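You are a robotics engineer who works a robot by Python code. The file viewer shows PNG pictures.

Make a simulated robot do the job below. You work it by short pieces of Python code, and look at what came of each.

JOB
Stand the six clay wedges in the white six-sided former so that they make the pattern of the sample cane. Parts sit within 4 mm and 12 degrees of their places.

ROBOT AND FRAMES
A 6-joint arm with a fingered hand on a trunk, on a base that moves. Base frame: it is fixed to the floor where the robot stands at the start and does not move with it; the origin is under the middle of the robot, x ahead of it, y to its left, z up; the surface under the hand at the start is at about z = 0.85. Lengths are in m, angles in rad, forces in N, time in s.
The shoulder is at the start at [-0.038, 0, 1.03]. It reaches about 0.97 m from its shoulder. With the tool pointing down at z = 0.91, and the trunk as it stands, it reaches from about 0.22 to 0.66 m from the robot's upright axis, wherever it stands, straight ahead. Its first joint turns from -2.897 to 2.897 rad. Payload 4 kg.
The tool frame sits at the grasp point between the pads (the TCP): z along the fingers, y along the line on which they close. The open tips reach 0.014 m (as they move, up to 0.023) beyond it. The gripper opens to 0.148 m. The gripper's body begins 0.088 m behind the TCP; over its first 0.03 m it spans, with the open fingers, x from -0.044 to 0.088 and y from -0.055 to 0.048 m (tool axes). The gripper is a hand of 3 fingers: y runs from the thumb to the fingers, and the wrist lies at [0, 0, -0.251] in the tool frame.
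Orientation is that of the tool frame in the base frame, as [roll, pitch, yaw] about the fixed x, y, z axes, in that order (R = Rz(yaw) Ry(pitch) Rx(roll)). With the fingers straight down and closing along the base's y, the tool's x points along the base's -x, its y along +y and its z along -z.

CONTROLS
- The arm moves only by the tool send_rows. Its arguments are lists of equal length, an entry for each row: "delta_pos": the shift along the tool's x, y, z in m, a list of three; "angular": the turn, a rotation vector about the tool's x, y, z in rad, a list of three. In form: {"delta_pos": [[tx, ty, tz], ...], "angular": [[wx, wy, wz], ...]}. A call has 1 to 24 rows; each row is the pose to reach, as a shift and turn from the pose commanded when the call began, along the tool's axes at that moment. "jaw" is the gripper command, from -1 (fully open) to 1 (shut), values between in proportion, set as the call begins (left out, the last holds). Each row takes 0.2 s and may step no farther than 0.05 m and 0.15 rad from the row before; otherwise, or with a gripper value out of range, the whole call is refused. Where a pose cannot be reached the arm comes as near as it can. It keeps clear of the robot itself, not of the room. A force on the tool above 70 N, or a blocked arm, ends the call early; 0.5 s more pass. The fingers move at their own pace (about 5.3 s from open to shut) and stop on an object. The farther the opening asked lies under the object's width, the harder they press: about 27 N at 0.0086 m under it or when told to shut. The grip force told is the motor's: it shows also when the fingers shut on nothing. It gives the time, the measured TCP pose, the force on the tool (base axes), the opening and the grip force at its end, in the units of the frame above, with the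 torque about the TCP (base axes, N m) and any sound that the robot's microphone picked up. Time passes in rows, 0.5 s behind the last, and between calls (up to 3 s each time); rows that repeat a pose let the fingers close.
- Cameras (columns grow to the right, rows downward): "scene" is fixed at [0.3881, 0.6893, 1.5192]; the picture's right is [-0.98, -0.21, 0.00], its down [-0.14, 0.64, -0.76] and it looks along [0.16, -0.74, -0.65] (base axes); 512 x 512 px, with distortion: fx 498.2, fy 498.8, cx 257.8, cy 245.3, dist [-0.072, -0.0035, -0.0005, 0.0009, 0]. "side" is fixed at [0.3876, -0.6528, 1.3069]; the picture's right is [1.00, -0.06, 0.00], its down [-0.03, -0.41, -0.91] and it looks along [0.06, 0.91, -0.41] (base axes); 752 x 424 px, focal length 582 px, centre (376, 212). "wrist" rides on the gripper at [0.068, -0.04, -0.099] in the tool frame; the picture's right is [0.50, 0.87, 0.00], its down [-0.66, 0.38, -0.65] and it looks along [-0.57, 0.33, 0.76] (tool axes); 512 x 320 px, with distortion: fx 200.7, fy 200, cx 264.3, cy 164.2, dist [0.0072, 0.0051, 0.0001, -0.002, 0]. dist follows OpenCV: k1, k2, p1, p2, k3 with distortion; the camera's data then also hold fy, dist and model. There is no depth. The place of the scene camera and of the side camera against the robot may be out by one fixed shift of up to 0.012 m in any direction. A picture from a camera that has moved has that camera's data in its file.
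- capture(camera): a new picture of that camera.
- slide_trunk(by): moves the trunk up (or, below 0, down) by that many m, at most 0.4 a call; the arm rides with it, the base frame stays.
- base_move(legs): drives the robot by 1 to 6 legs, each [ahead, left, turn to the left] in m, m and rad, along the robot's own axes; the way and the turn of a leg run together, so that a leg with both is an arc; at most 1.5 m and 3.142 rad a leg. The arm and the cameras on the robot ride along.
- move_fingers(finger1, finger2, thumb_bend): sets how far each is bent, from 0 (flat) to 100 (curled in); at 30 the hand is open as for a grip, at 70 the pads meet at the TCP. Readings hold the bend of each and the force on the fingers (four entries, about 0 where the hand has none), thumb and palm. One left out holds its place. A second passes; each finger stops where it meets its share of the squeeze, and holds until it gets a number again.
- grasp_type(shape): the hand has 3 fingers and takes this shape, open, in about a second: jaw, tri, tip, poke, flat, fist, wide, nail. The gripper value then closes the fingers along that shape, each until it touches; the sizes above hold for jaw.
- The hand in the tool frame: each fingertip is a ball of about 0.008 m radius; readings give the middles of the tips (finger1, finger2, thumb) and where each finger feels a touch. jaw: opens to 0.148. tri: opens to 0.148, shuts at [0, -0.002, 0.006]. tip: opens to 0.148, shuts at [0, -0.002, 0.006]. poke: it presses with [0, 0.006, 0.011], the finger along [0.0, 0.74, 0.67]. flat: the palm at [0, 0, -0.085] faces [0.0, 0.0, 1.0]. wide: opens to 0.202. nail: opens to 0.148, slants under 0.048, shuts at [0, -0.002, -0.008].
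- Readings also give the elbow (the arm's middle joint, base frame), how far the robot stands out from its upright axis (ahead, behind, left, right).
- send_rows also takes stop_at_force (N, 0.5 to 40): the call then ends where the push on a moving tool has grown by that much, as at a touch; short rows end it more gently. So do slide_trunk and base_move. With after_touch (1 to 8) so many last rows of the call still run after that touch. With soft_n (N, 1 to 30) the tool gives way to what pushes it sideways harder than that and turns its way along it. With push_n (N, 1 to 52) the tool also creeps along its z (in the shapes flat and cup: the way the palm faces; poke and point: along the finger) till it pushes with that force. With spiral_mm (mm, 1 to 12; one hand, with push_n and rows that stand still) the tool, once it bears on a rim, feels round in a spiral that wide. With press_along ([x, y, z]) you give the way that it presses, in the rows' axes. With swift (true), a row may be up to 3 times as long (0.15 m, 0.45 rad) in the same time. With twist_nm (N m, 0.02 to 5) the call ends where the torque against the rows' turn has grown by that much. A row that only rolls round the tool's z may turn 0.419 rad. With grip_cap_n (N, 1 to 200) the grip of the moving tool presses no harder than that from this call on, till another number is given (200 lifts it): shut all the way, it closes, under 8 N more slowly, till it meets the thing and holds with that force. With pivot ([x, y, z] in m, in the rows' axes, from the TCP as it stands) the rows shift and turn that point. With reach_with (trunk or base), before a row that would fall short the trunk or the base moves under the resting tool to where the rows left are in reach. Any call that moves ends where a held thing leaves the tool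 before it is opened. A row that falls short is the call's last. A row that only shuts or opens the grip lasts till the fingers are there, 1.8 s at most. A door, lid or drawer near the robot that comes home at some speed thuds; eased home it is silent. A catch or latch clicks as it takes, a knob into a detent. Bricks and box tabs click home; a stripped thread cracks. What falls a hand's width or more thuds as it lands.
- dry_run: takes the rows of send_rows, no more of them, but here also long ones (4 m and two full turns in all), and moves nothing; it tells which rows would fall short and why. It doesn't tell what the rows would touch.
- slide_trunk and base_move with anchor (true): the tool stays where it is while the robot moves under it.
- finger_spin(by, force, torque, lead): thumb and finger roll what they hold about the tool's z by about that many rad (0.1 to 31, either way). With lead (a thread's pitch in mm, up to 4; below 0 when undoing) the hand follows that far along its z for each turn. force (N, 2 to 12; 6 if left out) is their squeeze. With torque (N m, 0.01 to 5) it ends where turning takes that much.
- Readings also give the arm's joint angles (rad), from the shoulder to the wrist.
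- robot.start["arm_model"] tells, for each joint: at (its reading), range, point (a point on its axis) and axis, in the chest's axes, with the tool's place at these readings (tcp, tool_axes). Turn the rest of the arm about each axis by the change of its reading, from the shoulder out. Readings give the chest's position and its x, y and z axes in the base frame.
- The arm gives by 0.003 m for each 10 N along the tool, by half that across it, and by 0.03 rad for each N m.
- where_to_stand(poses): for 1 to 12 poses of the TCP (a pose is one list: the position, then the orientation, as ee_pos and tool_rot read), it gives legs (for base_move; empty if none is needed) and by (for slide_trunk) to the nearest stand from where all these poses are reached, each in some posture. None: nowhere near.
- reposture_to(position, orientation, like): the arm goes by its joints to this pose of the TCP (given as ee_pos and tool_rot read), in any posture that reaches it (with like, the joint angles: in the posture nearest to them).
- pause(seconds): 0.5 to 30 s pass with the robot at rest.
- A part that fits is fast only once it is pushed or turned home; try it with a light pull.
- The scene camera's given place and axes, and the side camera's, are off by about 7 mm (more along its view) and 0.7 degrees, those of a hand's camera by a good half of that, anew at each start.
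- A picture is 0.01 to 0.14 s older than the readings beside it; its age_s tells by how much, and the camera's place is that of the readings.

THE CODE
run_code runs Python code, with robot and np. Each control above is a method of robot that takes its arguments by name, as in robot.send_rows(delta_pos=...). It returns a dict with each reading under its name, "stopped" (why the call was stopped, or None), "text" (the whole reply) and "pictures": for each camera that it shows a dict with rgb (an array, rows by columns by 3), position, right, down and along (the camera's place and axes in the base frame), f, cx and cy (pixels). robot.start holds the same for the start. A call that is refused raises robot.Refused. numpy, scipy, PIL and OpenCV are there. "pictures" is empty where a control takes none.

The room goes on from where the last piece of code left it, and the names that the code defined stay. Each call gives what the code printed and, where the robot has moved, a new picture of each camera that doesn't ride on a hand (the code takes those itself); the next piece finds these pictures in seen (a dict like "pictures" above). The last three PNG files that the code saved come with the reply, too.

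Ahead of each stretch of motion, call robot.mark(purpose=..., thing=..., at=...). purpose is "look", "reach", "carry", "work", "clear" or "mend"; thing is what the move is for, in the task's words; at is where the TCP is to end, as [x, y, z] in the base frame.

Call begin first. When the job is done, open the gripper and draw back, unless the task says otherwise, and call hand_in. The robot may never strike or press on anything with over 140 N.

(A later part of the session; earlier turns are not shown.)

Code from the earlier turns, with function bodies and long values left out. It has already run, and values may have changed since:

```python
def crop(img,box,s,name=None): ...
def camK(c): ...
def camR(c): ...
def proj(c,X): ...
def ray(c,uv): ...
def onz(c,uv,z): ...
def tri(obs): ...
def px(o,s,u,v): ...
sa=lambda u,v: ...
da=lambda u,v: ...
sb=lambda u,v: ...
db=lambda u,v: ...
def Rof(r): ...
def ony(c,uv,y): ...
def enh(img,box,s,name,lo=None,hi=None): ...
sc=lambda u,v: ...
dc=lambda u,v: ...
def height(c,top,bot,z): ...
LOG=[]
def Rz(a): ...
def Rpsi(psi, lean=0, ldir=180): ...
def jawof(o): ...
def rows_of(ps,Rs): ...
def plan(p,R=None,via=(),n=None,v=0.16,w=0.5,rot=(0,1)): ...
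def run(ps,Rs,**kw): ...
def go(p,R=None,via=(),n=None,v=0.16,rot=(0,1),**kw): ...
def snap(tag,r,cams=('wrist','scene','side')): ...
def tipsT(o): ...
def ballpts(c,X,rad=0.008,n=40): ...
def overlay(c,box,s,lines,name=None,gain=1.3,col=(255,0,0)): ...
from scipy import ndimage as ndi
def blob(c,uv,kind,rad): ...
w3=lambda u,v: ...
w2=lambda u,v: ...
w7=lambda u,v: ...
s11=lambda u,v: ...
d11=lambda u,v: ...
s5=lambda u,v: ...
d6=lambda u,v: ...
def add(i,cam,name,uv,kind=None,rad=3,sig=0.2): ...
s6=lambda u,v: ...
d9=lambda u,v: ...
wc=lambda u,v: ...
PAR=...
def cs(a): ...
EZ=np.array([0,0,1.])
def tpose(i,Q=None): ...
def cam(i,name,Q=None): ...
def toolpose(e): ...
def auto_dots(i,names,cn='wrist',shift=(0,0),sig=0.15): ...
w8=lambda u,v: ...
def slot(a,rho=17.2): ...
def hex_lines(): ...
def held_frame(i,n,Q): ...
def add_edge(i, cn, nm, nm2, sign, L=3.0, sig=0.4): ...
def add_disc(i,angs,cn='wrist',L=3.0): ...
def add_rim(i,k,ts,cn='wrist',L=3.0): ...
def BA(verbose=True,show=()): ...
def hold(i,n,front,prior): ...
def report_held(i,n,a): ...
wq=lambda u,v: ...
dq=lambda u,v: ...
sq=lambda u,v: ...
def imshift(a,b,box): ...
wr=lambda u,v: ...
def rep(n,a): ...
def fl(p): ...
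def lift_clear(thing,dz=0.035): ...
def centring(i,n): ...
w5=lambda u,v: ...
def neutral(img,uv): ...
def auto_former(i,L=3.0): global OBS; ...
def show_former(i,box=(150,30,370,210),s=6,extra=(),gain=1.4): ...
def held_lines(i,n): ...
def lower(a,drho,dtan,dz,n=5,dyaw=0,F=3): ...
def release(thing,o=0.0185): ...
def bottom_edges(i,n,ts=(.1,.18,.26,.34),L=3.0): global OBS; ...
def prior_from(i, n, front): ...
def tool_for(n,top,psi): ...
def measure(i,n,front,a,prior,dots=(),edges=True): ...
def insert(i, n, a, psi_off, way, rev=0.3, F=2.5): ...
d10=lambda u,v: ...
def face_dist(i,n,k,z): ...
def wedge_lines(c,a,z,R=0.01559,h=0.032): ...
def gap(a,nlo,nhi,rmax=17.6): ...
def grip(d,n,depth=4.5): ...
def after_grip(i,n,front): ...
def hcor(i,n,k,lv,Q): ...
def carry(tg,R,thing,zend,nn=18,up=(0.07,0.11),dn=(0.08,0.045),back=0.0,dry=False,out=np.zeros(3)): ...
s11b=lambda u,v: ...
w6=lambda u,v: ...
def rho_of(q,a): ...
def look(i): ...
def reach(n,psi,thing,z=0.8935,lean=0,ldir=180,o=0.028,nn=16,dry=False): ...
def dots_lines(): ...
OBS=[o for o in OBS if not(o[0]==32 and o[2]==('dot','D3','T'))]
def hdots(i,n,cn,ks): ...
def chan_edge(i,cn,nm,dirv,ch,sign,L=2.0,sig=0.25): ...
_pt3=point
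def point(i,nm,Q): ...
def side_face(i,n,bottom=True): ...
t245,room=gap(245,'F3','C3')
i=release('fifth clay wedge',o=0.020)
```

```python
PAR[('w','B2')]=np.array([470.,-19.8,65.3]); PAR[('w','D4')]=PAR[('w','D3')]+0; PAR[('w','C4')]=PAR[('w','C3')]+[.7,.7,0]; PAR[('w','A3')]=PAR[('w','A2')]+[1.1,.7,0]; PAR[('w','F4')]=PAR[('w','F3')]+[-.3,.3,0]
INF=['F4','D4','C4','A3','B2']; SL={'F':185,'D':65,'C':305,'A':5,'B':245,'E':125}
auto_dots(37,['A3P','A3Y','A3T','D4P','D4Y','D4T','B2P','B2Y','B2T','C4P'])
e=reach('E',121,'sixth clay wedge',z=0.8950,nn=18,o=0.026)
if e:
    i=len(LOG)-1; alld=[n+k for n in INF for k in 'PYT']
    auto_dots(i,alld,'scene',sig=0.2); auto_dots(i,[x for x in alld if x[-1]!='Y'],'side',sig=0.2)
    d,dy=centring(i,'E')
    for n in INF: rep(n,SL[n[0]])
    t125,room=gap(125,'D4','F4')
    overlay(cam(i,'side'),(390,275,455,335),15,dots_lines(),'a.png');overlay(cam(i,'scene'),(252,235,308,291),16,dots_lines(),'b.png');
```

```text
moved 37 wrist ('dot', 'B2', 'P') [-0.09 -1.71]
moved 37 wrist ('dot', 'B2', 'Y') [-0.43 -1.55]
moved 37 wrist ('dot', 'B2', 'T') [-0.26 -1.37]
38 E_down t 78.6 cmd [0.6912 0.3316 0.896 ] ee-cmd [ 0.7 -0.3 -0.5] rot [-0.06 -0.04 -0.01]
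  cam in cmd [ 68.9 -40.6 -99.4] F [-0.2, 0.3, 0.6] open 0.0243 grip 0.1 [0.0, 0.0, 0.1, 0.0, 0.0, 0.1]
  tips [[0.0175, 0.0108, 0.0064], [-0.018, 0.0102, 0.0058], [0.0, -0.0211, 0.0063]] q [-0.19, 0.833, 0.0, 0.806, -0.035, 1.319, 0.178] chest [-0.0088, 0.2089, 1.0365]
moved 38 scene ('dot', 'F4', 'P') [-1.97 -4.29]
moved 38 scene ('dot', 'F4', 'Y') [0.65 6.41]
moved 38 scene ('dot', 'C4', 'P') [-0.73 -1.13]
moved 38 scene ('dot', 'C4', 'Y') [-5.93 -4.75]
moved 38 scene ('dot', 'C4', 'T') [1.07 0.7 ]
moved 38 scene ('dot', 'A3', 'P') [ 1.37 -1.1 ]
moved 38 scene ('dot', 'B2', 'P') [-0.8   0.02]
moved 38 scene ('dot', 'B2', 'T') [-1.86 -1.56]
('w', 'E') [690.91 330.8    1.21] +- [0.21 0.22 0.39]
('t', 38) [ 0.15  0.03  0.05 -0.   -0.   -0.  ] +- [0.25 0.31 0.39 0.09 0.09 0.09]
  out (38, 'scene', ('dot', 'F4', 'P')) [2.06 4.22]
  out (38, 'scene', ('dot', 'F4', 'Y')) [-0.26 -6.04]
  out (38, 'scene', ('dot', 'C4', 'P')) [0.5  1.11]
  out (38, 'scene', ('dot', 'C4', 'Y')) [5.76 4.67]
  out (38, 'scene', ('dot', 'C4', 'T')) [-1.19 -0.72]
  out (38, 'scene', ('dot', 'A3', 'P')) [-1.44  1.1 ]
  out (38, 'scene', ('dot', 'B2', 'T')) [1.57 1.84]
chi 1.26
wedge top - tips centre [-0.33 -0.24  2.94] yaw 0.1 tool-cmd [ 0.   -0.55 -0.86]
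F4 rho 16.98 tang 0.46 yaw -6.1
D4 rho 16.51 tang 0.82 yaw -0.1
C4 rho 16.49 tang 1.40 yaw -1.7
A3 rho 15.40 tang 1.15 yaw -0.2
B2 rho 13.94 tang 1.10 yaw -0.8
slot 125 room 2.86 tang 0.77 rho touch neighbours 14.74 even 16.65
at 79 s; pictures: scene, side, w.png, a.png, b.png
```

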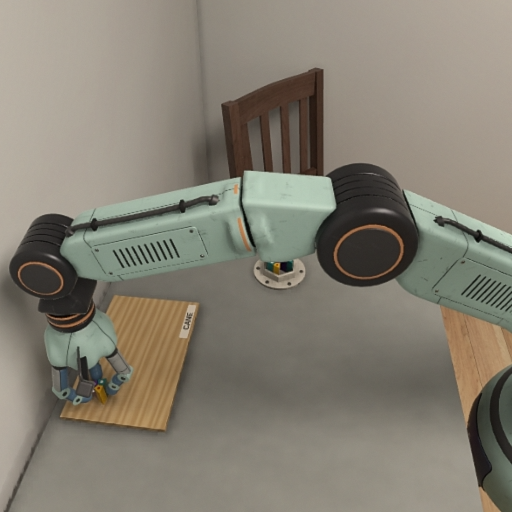

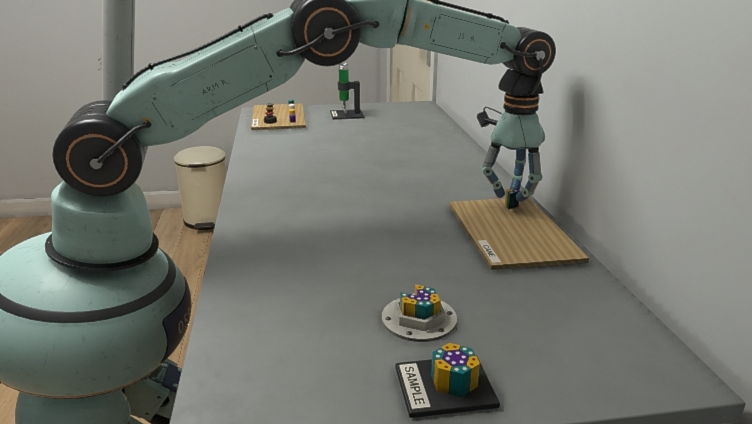

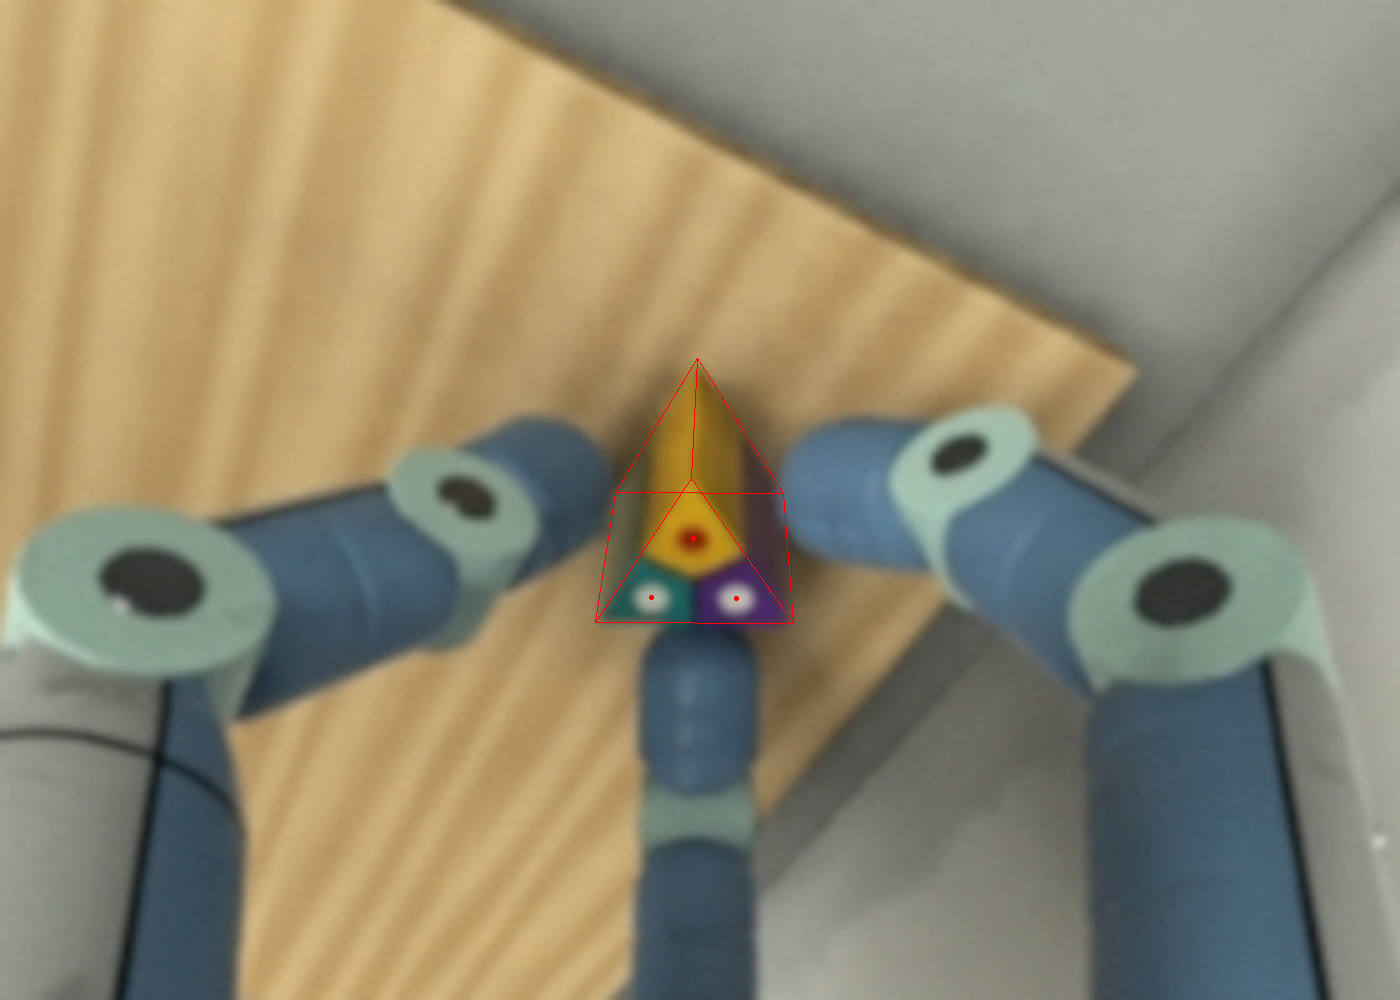

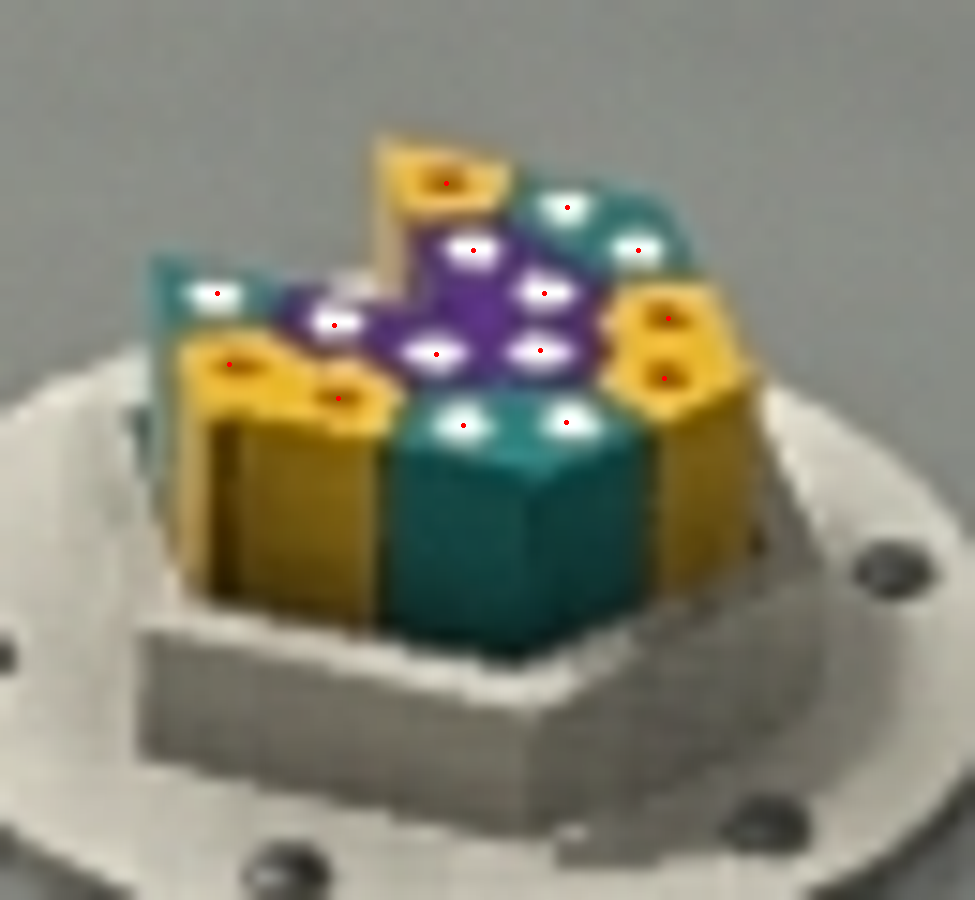

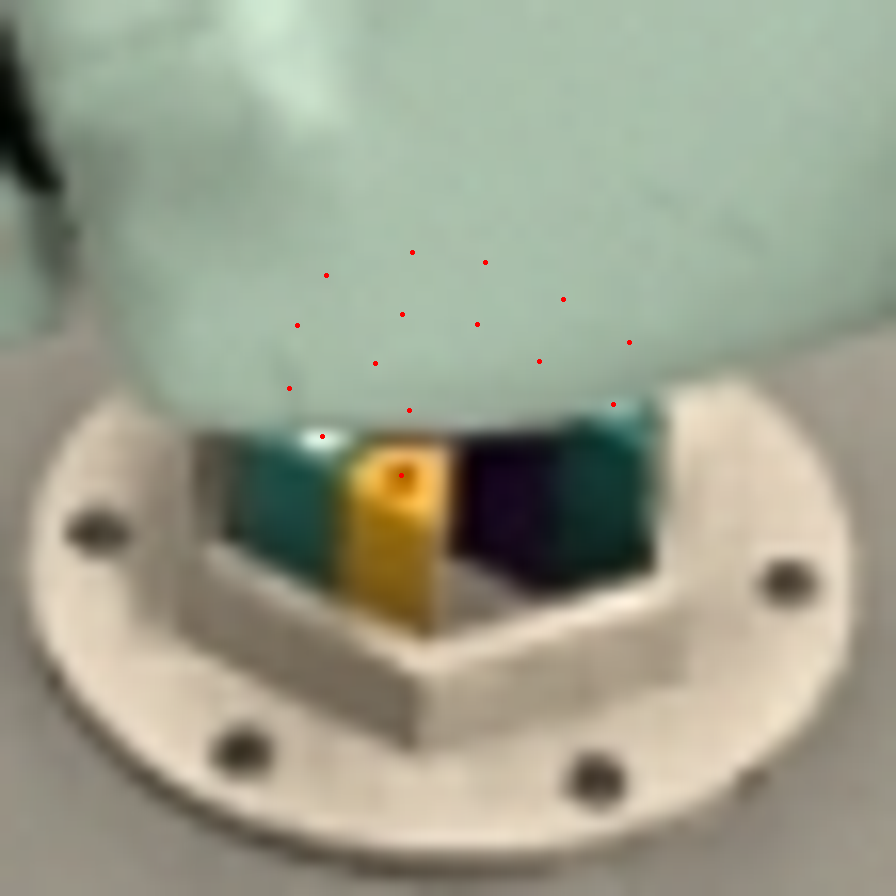

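```python
OBS=[o for o in OBS if not(o[0]==38 and o[1]=='scene')]
d15=lambda u,v:px((390,275),15,u,v)
for nm,uv in {'F4Y':(240,366),'B2Y':(338,398),'C4Y':(665,378),'A3Y':(668,318),'D4Y':(445,182)}.items(): add(38,'side',('dot',nm[:2],nm[2]),d15(*uv),sig=0.25)
BA(False)
for n in INF: rep(n,SL[n[0]])
t125,room=gap(125,'D4','F4')
i=grip(np.array([0,0,2.9]),'E',2.9); after_grip(i,'E','Y')
```

```text
chi 0.35
F4 rho 16.65 tang 0.45 yaw -0.4
D4 rho 16.59 tang 0.87 yaw -0.2
C4 rho 16.31 tang 1.68 yaw 0.8
A3 rho 15.40 tang 1.28 yaw -0.3
B2 rho 13.81 tang 1.00 yaw -0.9
slot 125 room 2.68 tang 0.67 rho touch neighbours 14.92 even 16.71
39 E_grip t 80.6 cmd [0.6912 0.3316 0.896 ] ee-cmd [ 0.7 -0.4 -0.3] rot [-0.06 -0.04 -0.01]
  cam in cmd [ 68.8 -40.7 -99.6] F [0.0, -0.3, -0.1] open 0.0114 grip 4.0 [3.4, 4.2, 0.0, 0.0, 4.0, 0.1]
  tips [[0.0123, 0.0063, 0.0065], [-0.0121, 0.0068, 0.0061], [-0.0002, -0.0126, 0.0063]] q [-0.19, 0.831, 0.0, 0.808, -0.035, 1.319, 0.178] chest [-0.0089, 0.2089, 1.0365]
[[0.0062, 0.004, 0.0052], [-0.0073, 0.0039, 0.0056], [0.0003, -0.0069, 0.006]] [-0.01, -0.07, 0.27]
[-0.    0.    3.12  0.04  0.01 -0.12]
chi 0.35
bottom edge offsets [np.float64(-1.3), np.float64(-2.8), np.float64(-2.9), np.float64(0.2), np.float64(0.4), np.float64(0.1), np.float64(-0.1), np.float64(-0.0)]
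('held', 'E') [-0.1   0.47  3.15  0.13 -1.09  0.34] +- [0.36 0.21 0.5  0.44 0.62 0.59]
  out (39, 'wrist', ('hedge', 'E', 'Y', 'P', 0.18)) [1.99 0.  ]
chi 0.36
at 81 s; pictures: scene, side, w.png
```

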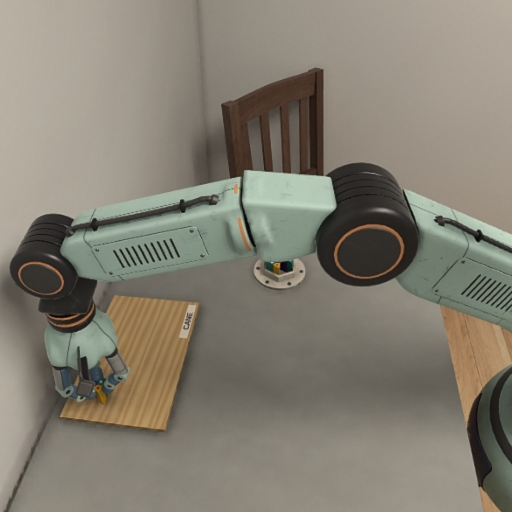

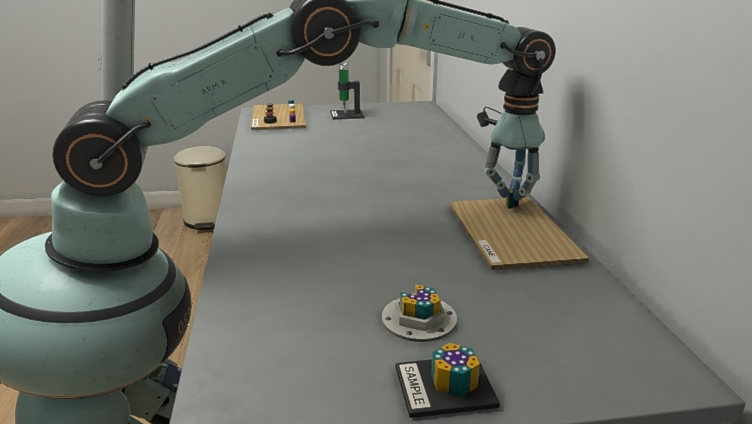

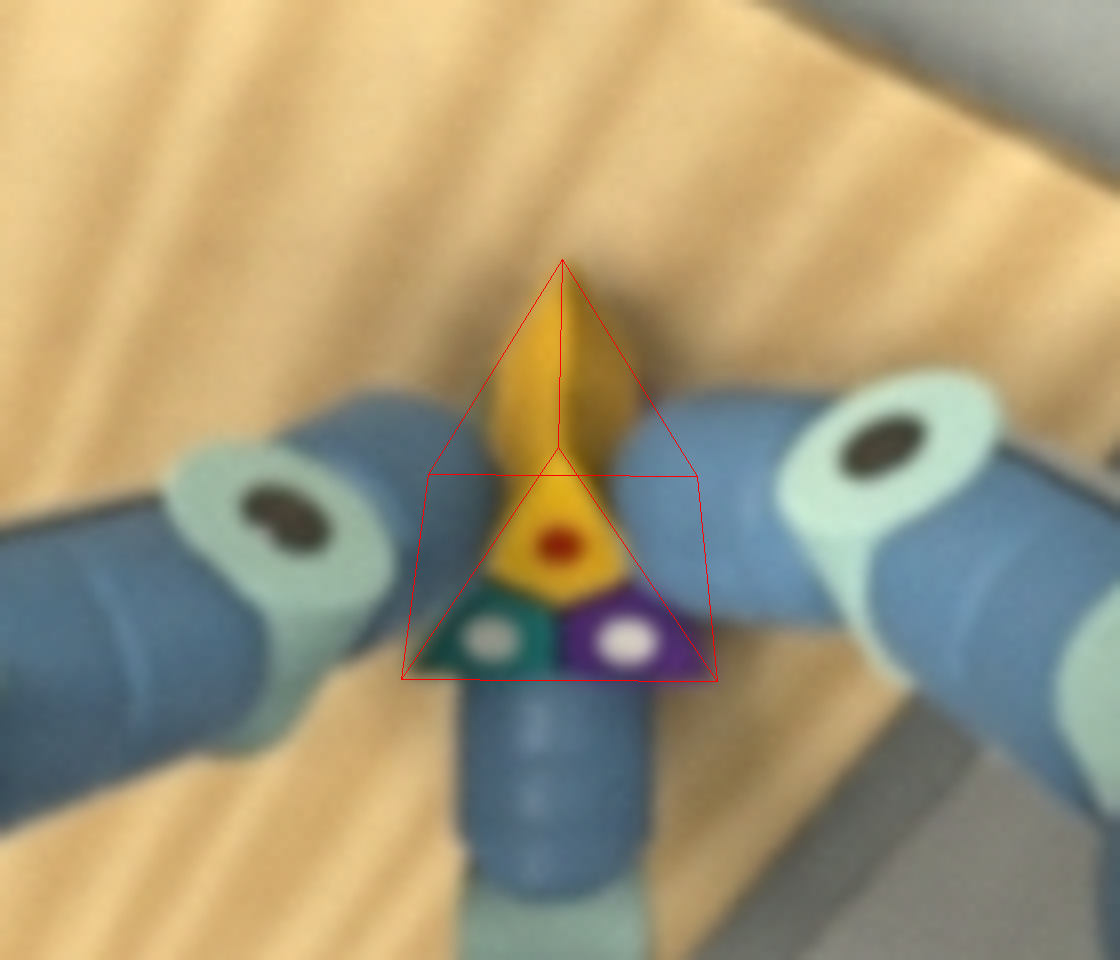

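```python
OBS=[o for o in OBS if not(o[0]==39 and o[2][0]=='hedge')]
PAR[('held','E')]=np.array([0,0.2,3.1,0,-0.1,0.3]); pe=PAR[('held','E')].copy()
OFFH=np.array([-0.0009,-0.0005,-0.0001])
sp,a=slot(125,22); p,R=tool_for('E',sp+t125*1e-3*cs(a+90)+[0,0,0.9055],a-60)
i=carry(p-OFFH,R,'sixth clay wedge',0.903,nn=21,up=(0.05,0.07),dn=(0.07,0.05),back=0.01,out=0.3*cs(a))
if i: measure(i,'Eb','Y',125,pe);
```

```text
40 over t 85.1 cmd [0.4628 0.0126 0.9087] ee-cmd [-2.3 -2.1  0.5] rot [-0.07 -0.06  0.1 ]
  cam in cmd [  66.   -40.4 -100.5] F [0.1, 0.0, -0.2] open 0.0116 grip 4.7 [4.8, 5.2, 0.0, 0.0, 5.3, 0.1]
  tips [[0.0116, 0.0072, 0.0054], [-0.0121, 0.0068, 0.0061], [-0.0002, -0.0126, 0.0063]] q [0.449, 0.271, 0.0, 1.829, 0.105, 0.873, 0.438] chest [-0.0089, 0.2089, 1.0365]
chi 0.35
bottom edge offsets [np.float64(0.6), np.float64(0.2), np.float64(3.0), np.float64(3.0), np.float64(0.1), np.float64(-0.1), np.float64(-0.2), np.float64(-0.1)]
hex [475.29  -5.56  95.29  41.93 854.18  35.1   29.42 868.25] +- [0.1  0.11 0.1  0.08 0.26 0.29 0.05 0.24]
('held', 'Eb') [-0.08  0.46  2.85 -0.54 -0.31  0.44] +- [0.36 0.21 0.5  0.44 0.64 0.59]
('t', 40) [-0.23 -0.4   0.15 -0.01  0.   -0.01] +- [0.18 0.2  0.34 0.09 0.09 0.09]
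chi 0.35
edges 20
top [461.4  10.4 905.6] rho 21.10 tang 2.11
bot [461.5  10.1 873.6] rho 20.76 tang 2.22
yaw err -0.05 tool-cmd [-1.64 -1.77 -0.25]
at 85 s; pictures: scene, side, w.png, a.png, b.png
```

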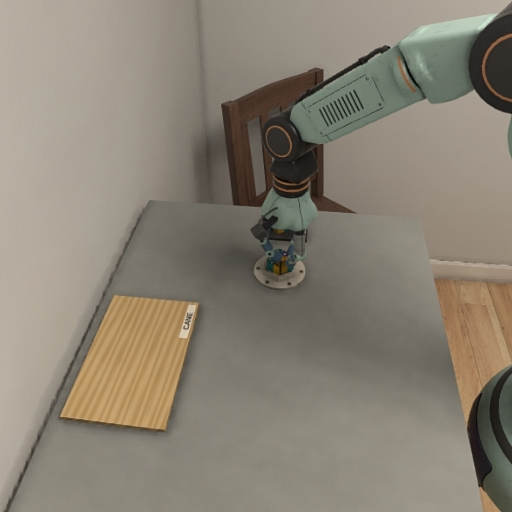

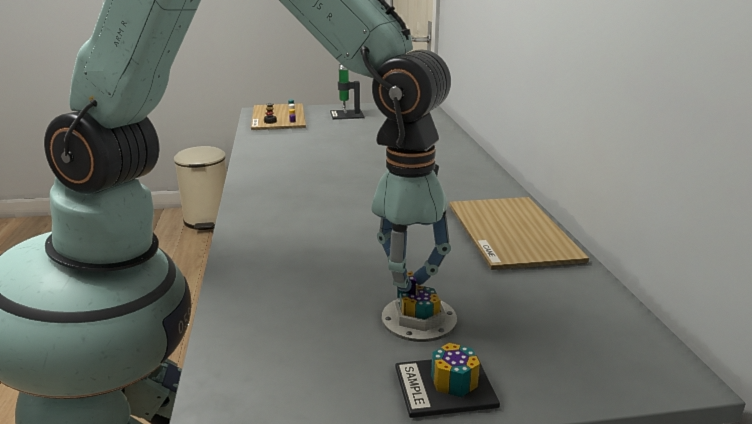

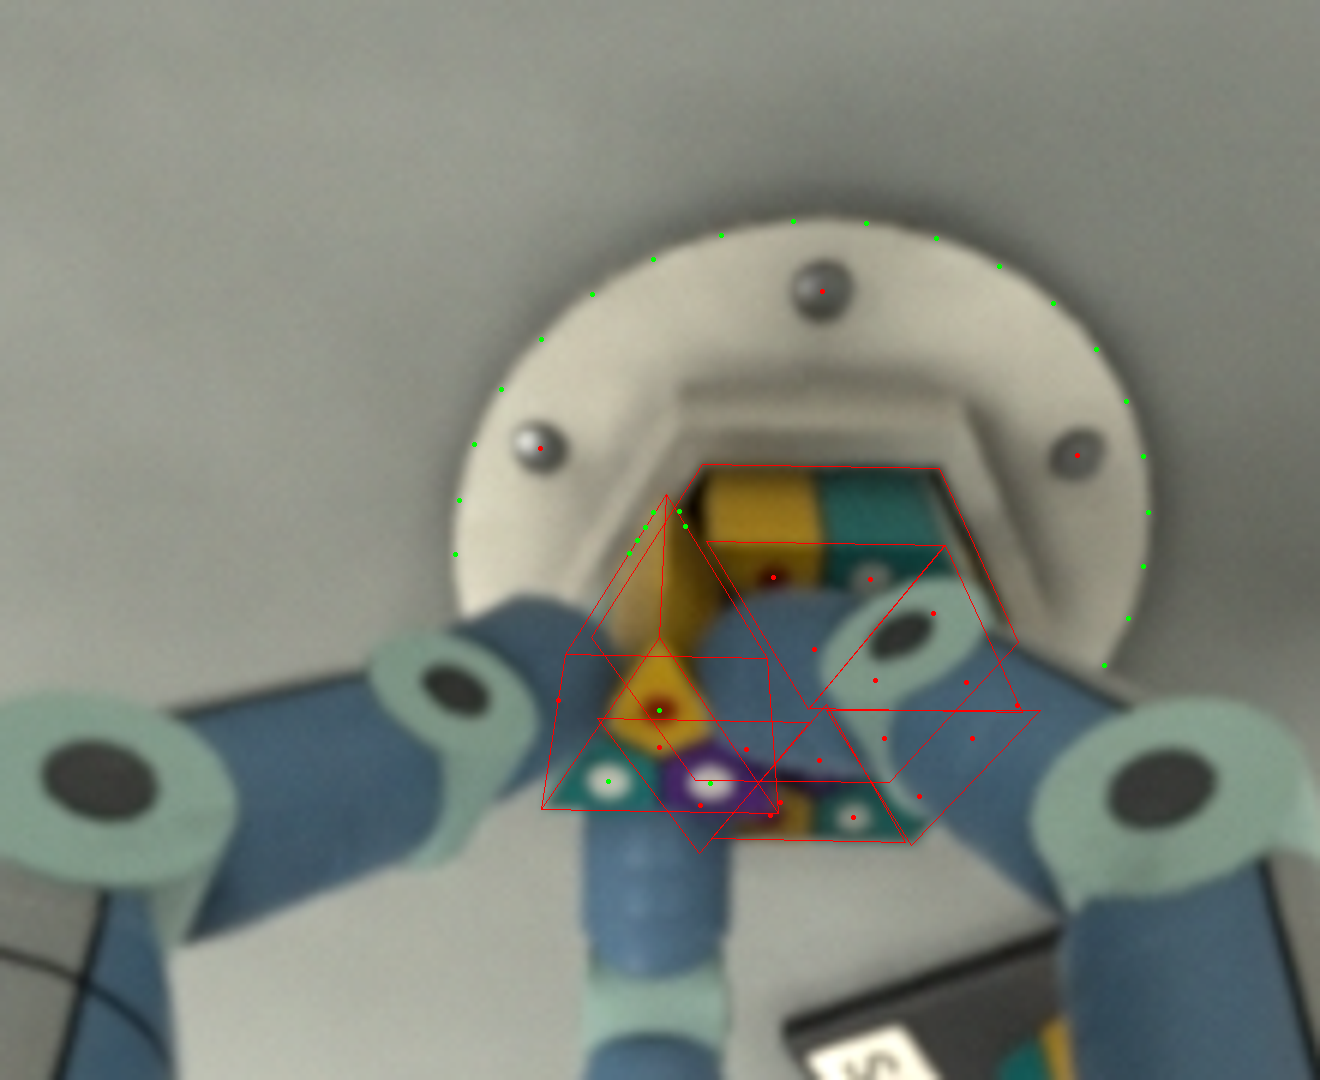

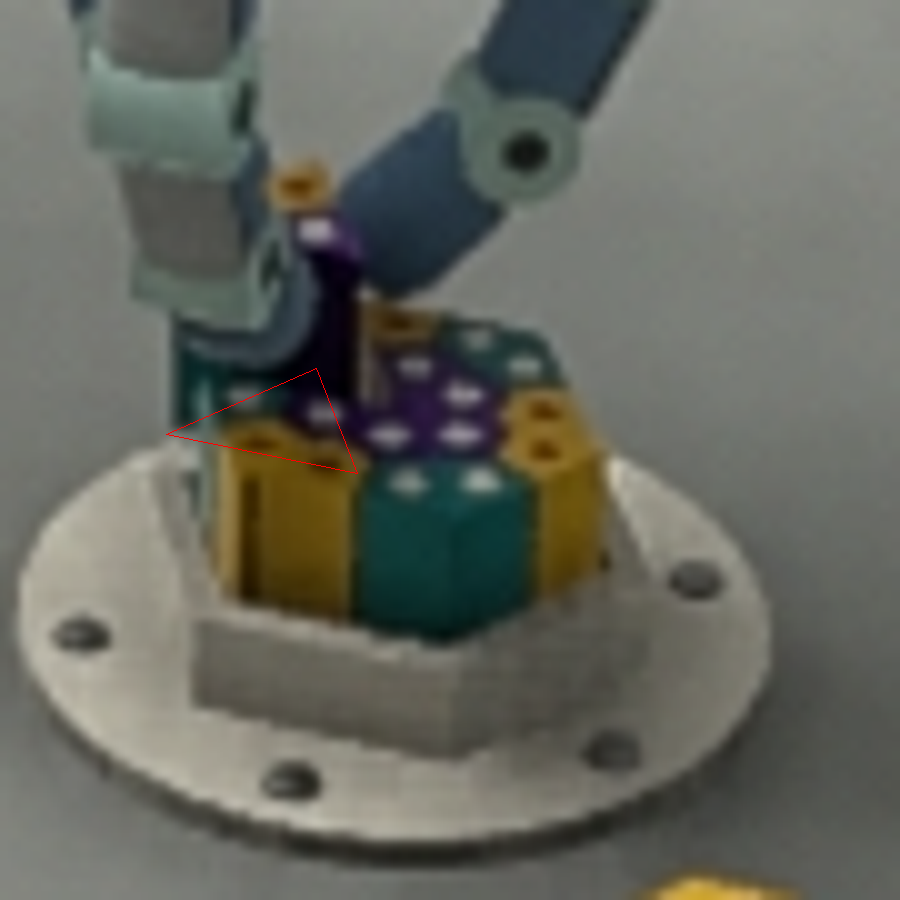

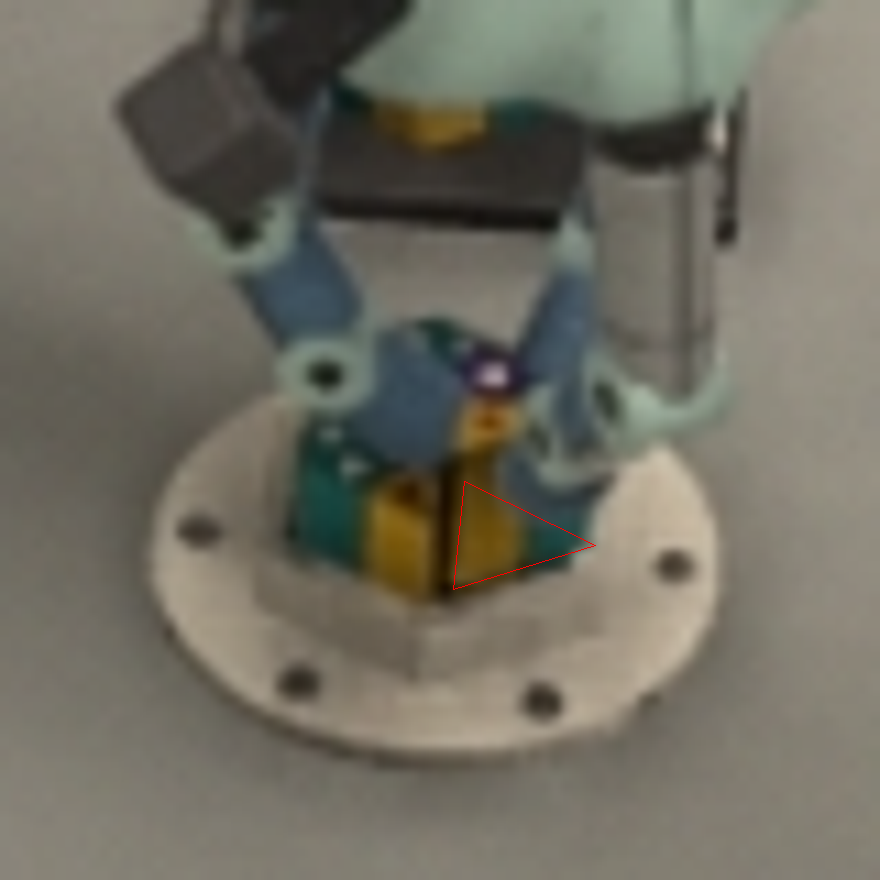

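```python
hdots(40,'Eb','side','P'); hdots(40,'Eb','scene','P'); add(40,'side',('hdot','Eb','Y'),d10(298,186),sig=0.25); add(40,'scene',('hdot','Eb','Y'),s11b(488,421),sig=0.25)
BA(False,show=[('held','Eb')]); report_held(40,'Eb',125); zt=903.3-PAR[('held','Eb')][2]
i=insert(40,'Eb',125,-60,[(20.2,1.3,905.1),(18.6,t125,904.6),(17.1,t125,903.8),(16.5,t125,902.6),(16.5,t125,zt+0.8),(16.5,t125,zt)],rev=0.4)
auto_former(i); hold(i,'Ec','Y',PAR[('held','Eb')]); BA(False); auto_former(i,2); hdots(i,'Ec','side','P'); hdots(i,'Ec','scene','P')
BA(False,show=[('held','Ec')]); top,bot,_=report_held(i,'Ec',125); print(tpose(i)[0],LOG[i]['r'].get('touch')); show_former(i,extra=held_lines(i,'Ec')[:1])
overlay(cam(i,'scene'),(252,235,308,291),16,held_lines(i,'Ec')[1:2],'b.png');
```

```text
('held', 'Eb') [ 0.24  0.28  2.42 -0.59 -0.27  0.42] +- [0.19 0.14 0.3  0.42 0.62 0.56]
chi 0.35
top [461.5  10.9 906.2] rho 21.41 tang 1.79
bot [461.6  10.5 874.2] rho 21.02 tang 1.87
yaw err -0.03 tool-cmd [-1.7  -1.68 -0.1 ]
41 ins t 86.6 cmd [0.4662 0.0088 0.9034] ee-cmd [-1.8 -1.7 -0.1] rot [ 0.09 -0.19  0.08]
  cam in cmd [  66.2  -40.4 -100.9] F [-0.7, -0.6, 0.3] open 0.0116 grip 4.7 [4.8, 5.2, 0.0, 0.0, 5.3, 0.1]
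  tips [[0.0116, 0.0072, 0.0054], [-0.0121, 0.0068, 0.0061], [-0.0002, -0.0126, 0.0063]] q [0.457, 0.293, 0.0, 1.81, 0.12, 0.88, 0.417] chest [-0.0089, 0.2089, 1.0365]
chi 0.35
('held', 'Ec') [ 0.28  0.27  2.34 -0.76 -0.51  0.35] +- [0.22 0.15 0.33 1.   0.94 0.61]
chi 0.35
top [465.    7.3 901. ] rho 16.41 tang 0.99
bot [465.    7.2 869. ] rho 16.37 tang 1.06
yaw err 0.05 tool-cmd [-1.6  -1.48 -0.01]
[0.46463968 0.00730641 0.90339259] [[0.0072, 0.0041, 0.0046], [-0.0073, 0.0038, 0.0056], [-0.0003, -0.0073, 0.006]]
at 87 s; pictures: scene, side, w.png, b.png
```

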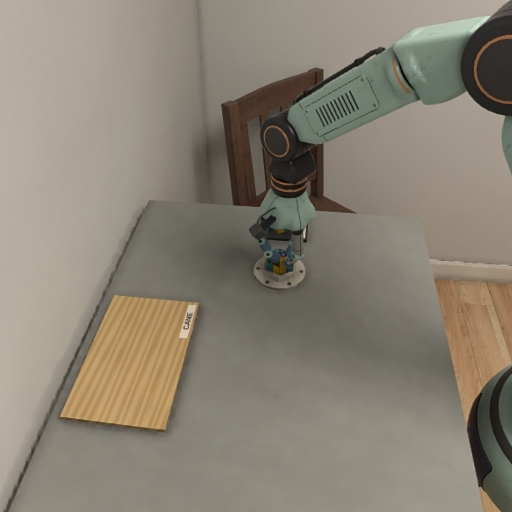

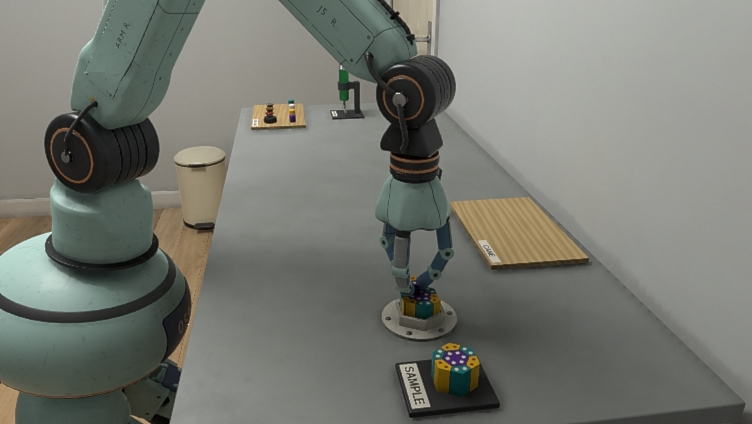

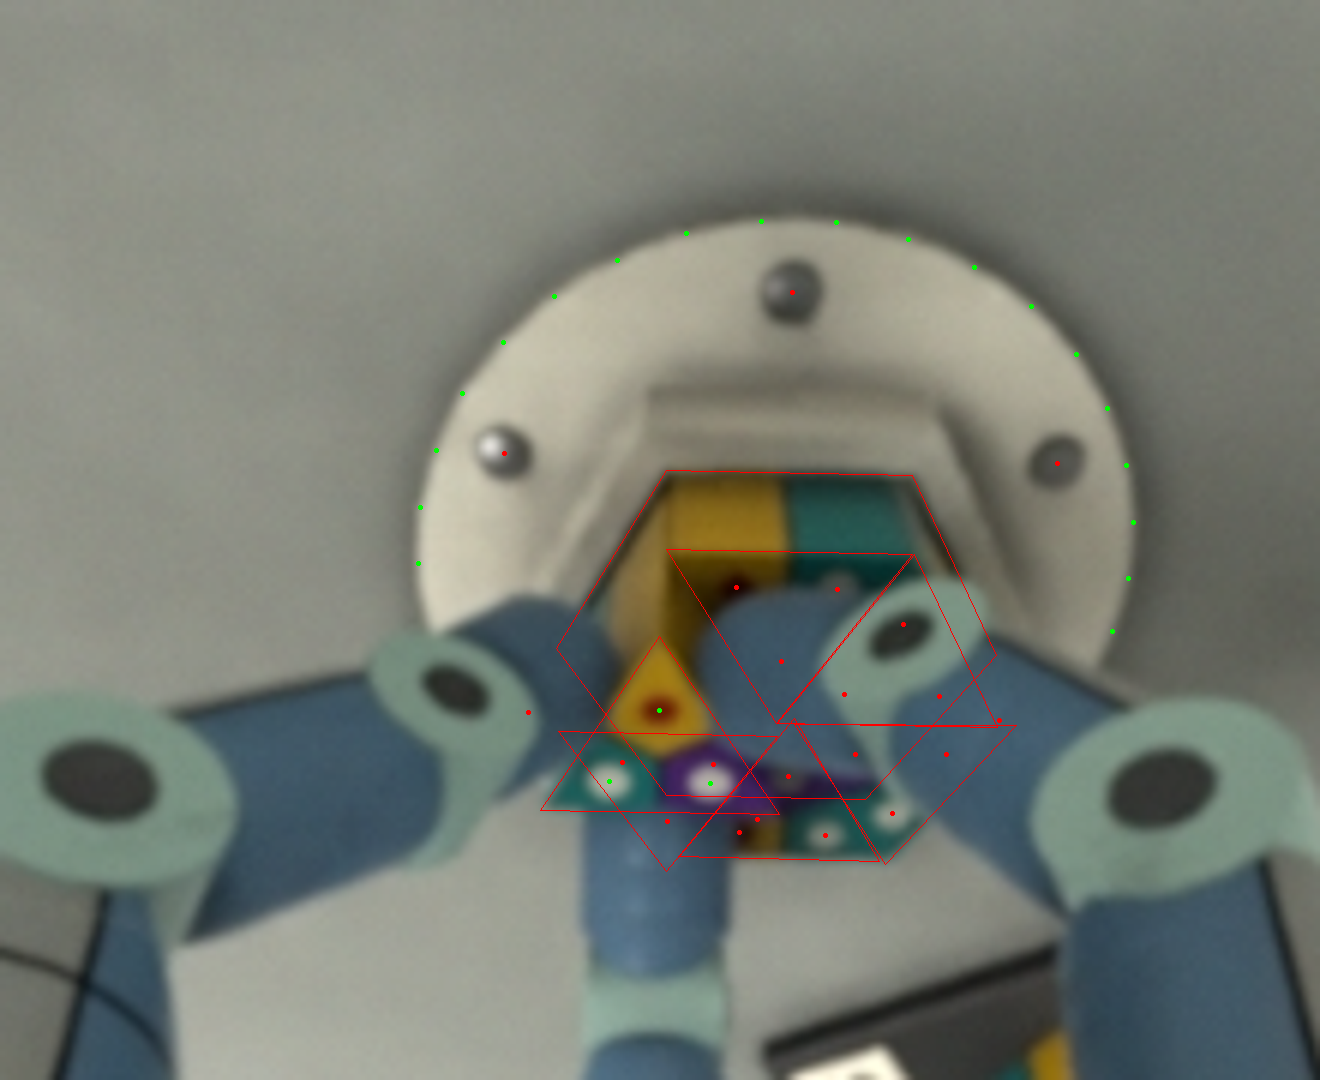

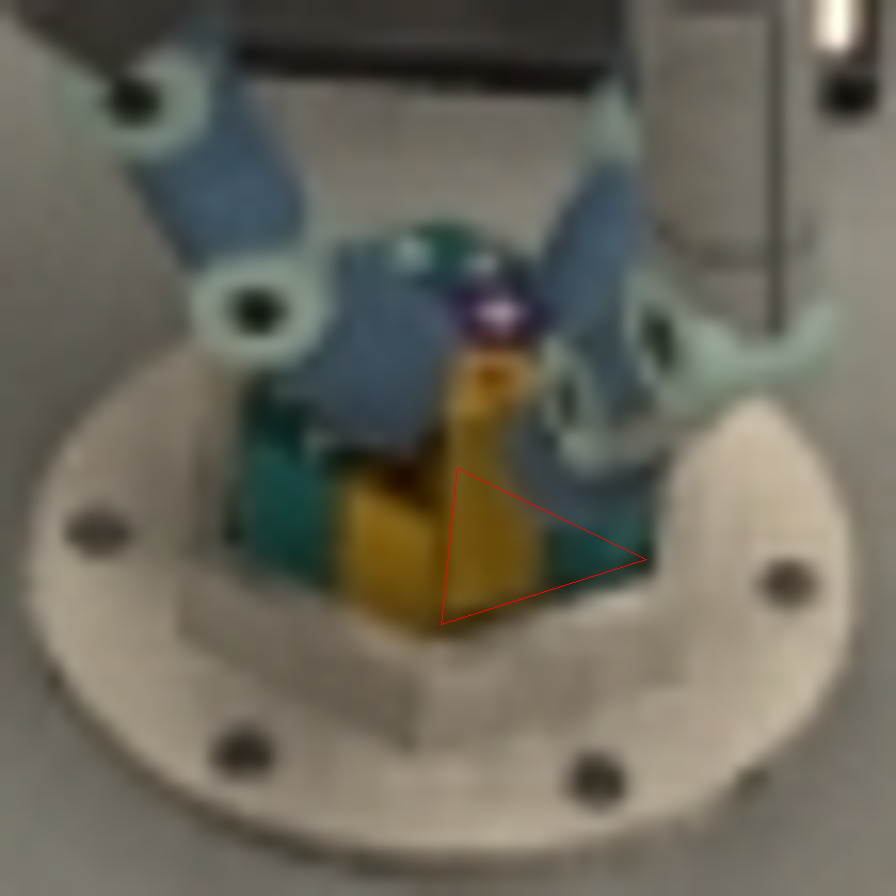

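```python
i=release('sixth clay wedge',o=0.020); look(i)
```

```text
42 rel t 87.6 cmd [0.4662 0.0088 0.9034] ee-cmd [-1.9 -1.6  0.1] rot [ 0.09 -0.19  0.08]
  cam in cmd [  66.2  -40.5 -101.1] F [-1.2, 0.5, 1.0] open 0.0187 grip 0.1 [0.1, 0.1, 0.0, 0.1, 0.0, 0.0]
  tips [[0.0158, 0.0089, 0.0058], [-0.0147, 0.0086, 0.0069], [0.0007, -0.017, 0.0056]] q [0.457, 0.293, 0.0, 1.81, 0.12, 0.88, 0.417] chest [-0.0089, 0.2089, 1.0365]
chi 0.35
at 88 s; pictures: scene, side, w.png, a.png, b.png
```

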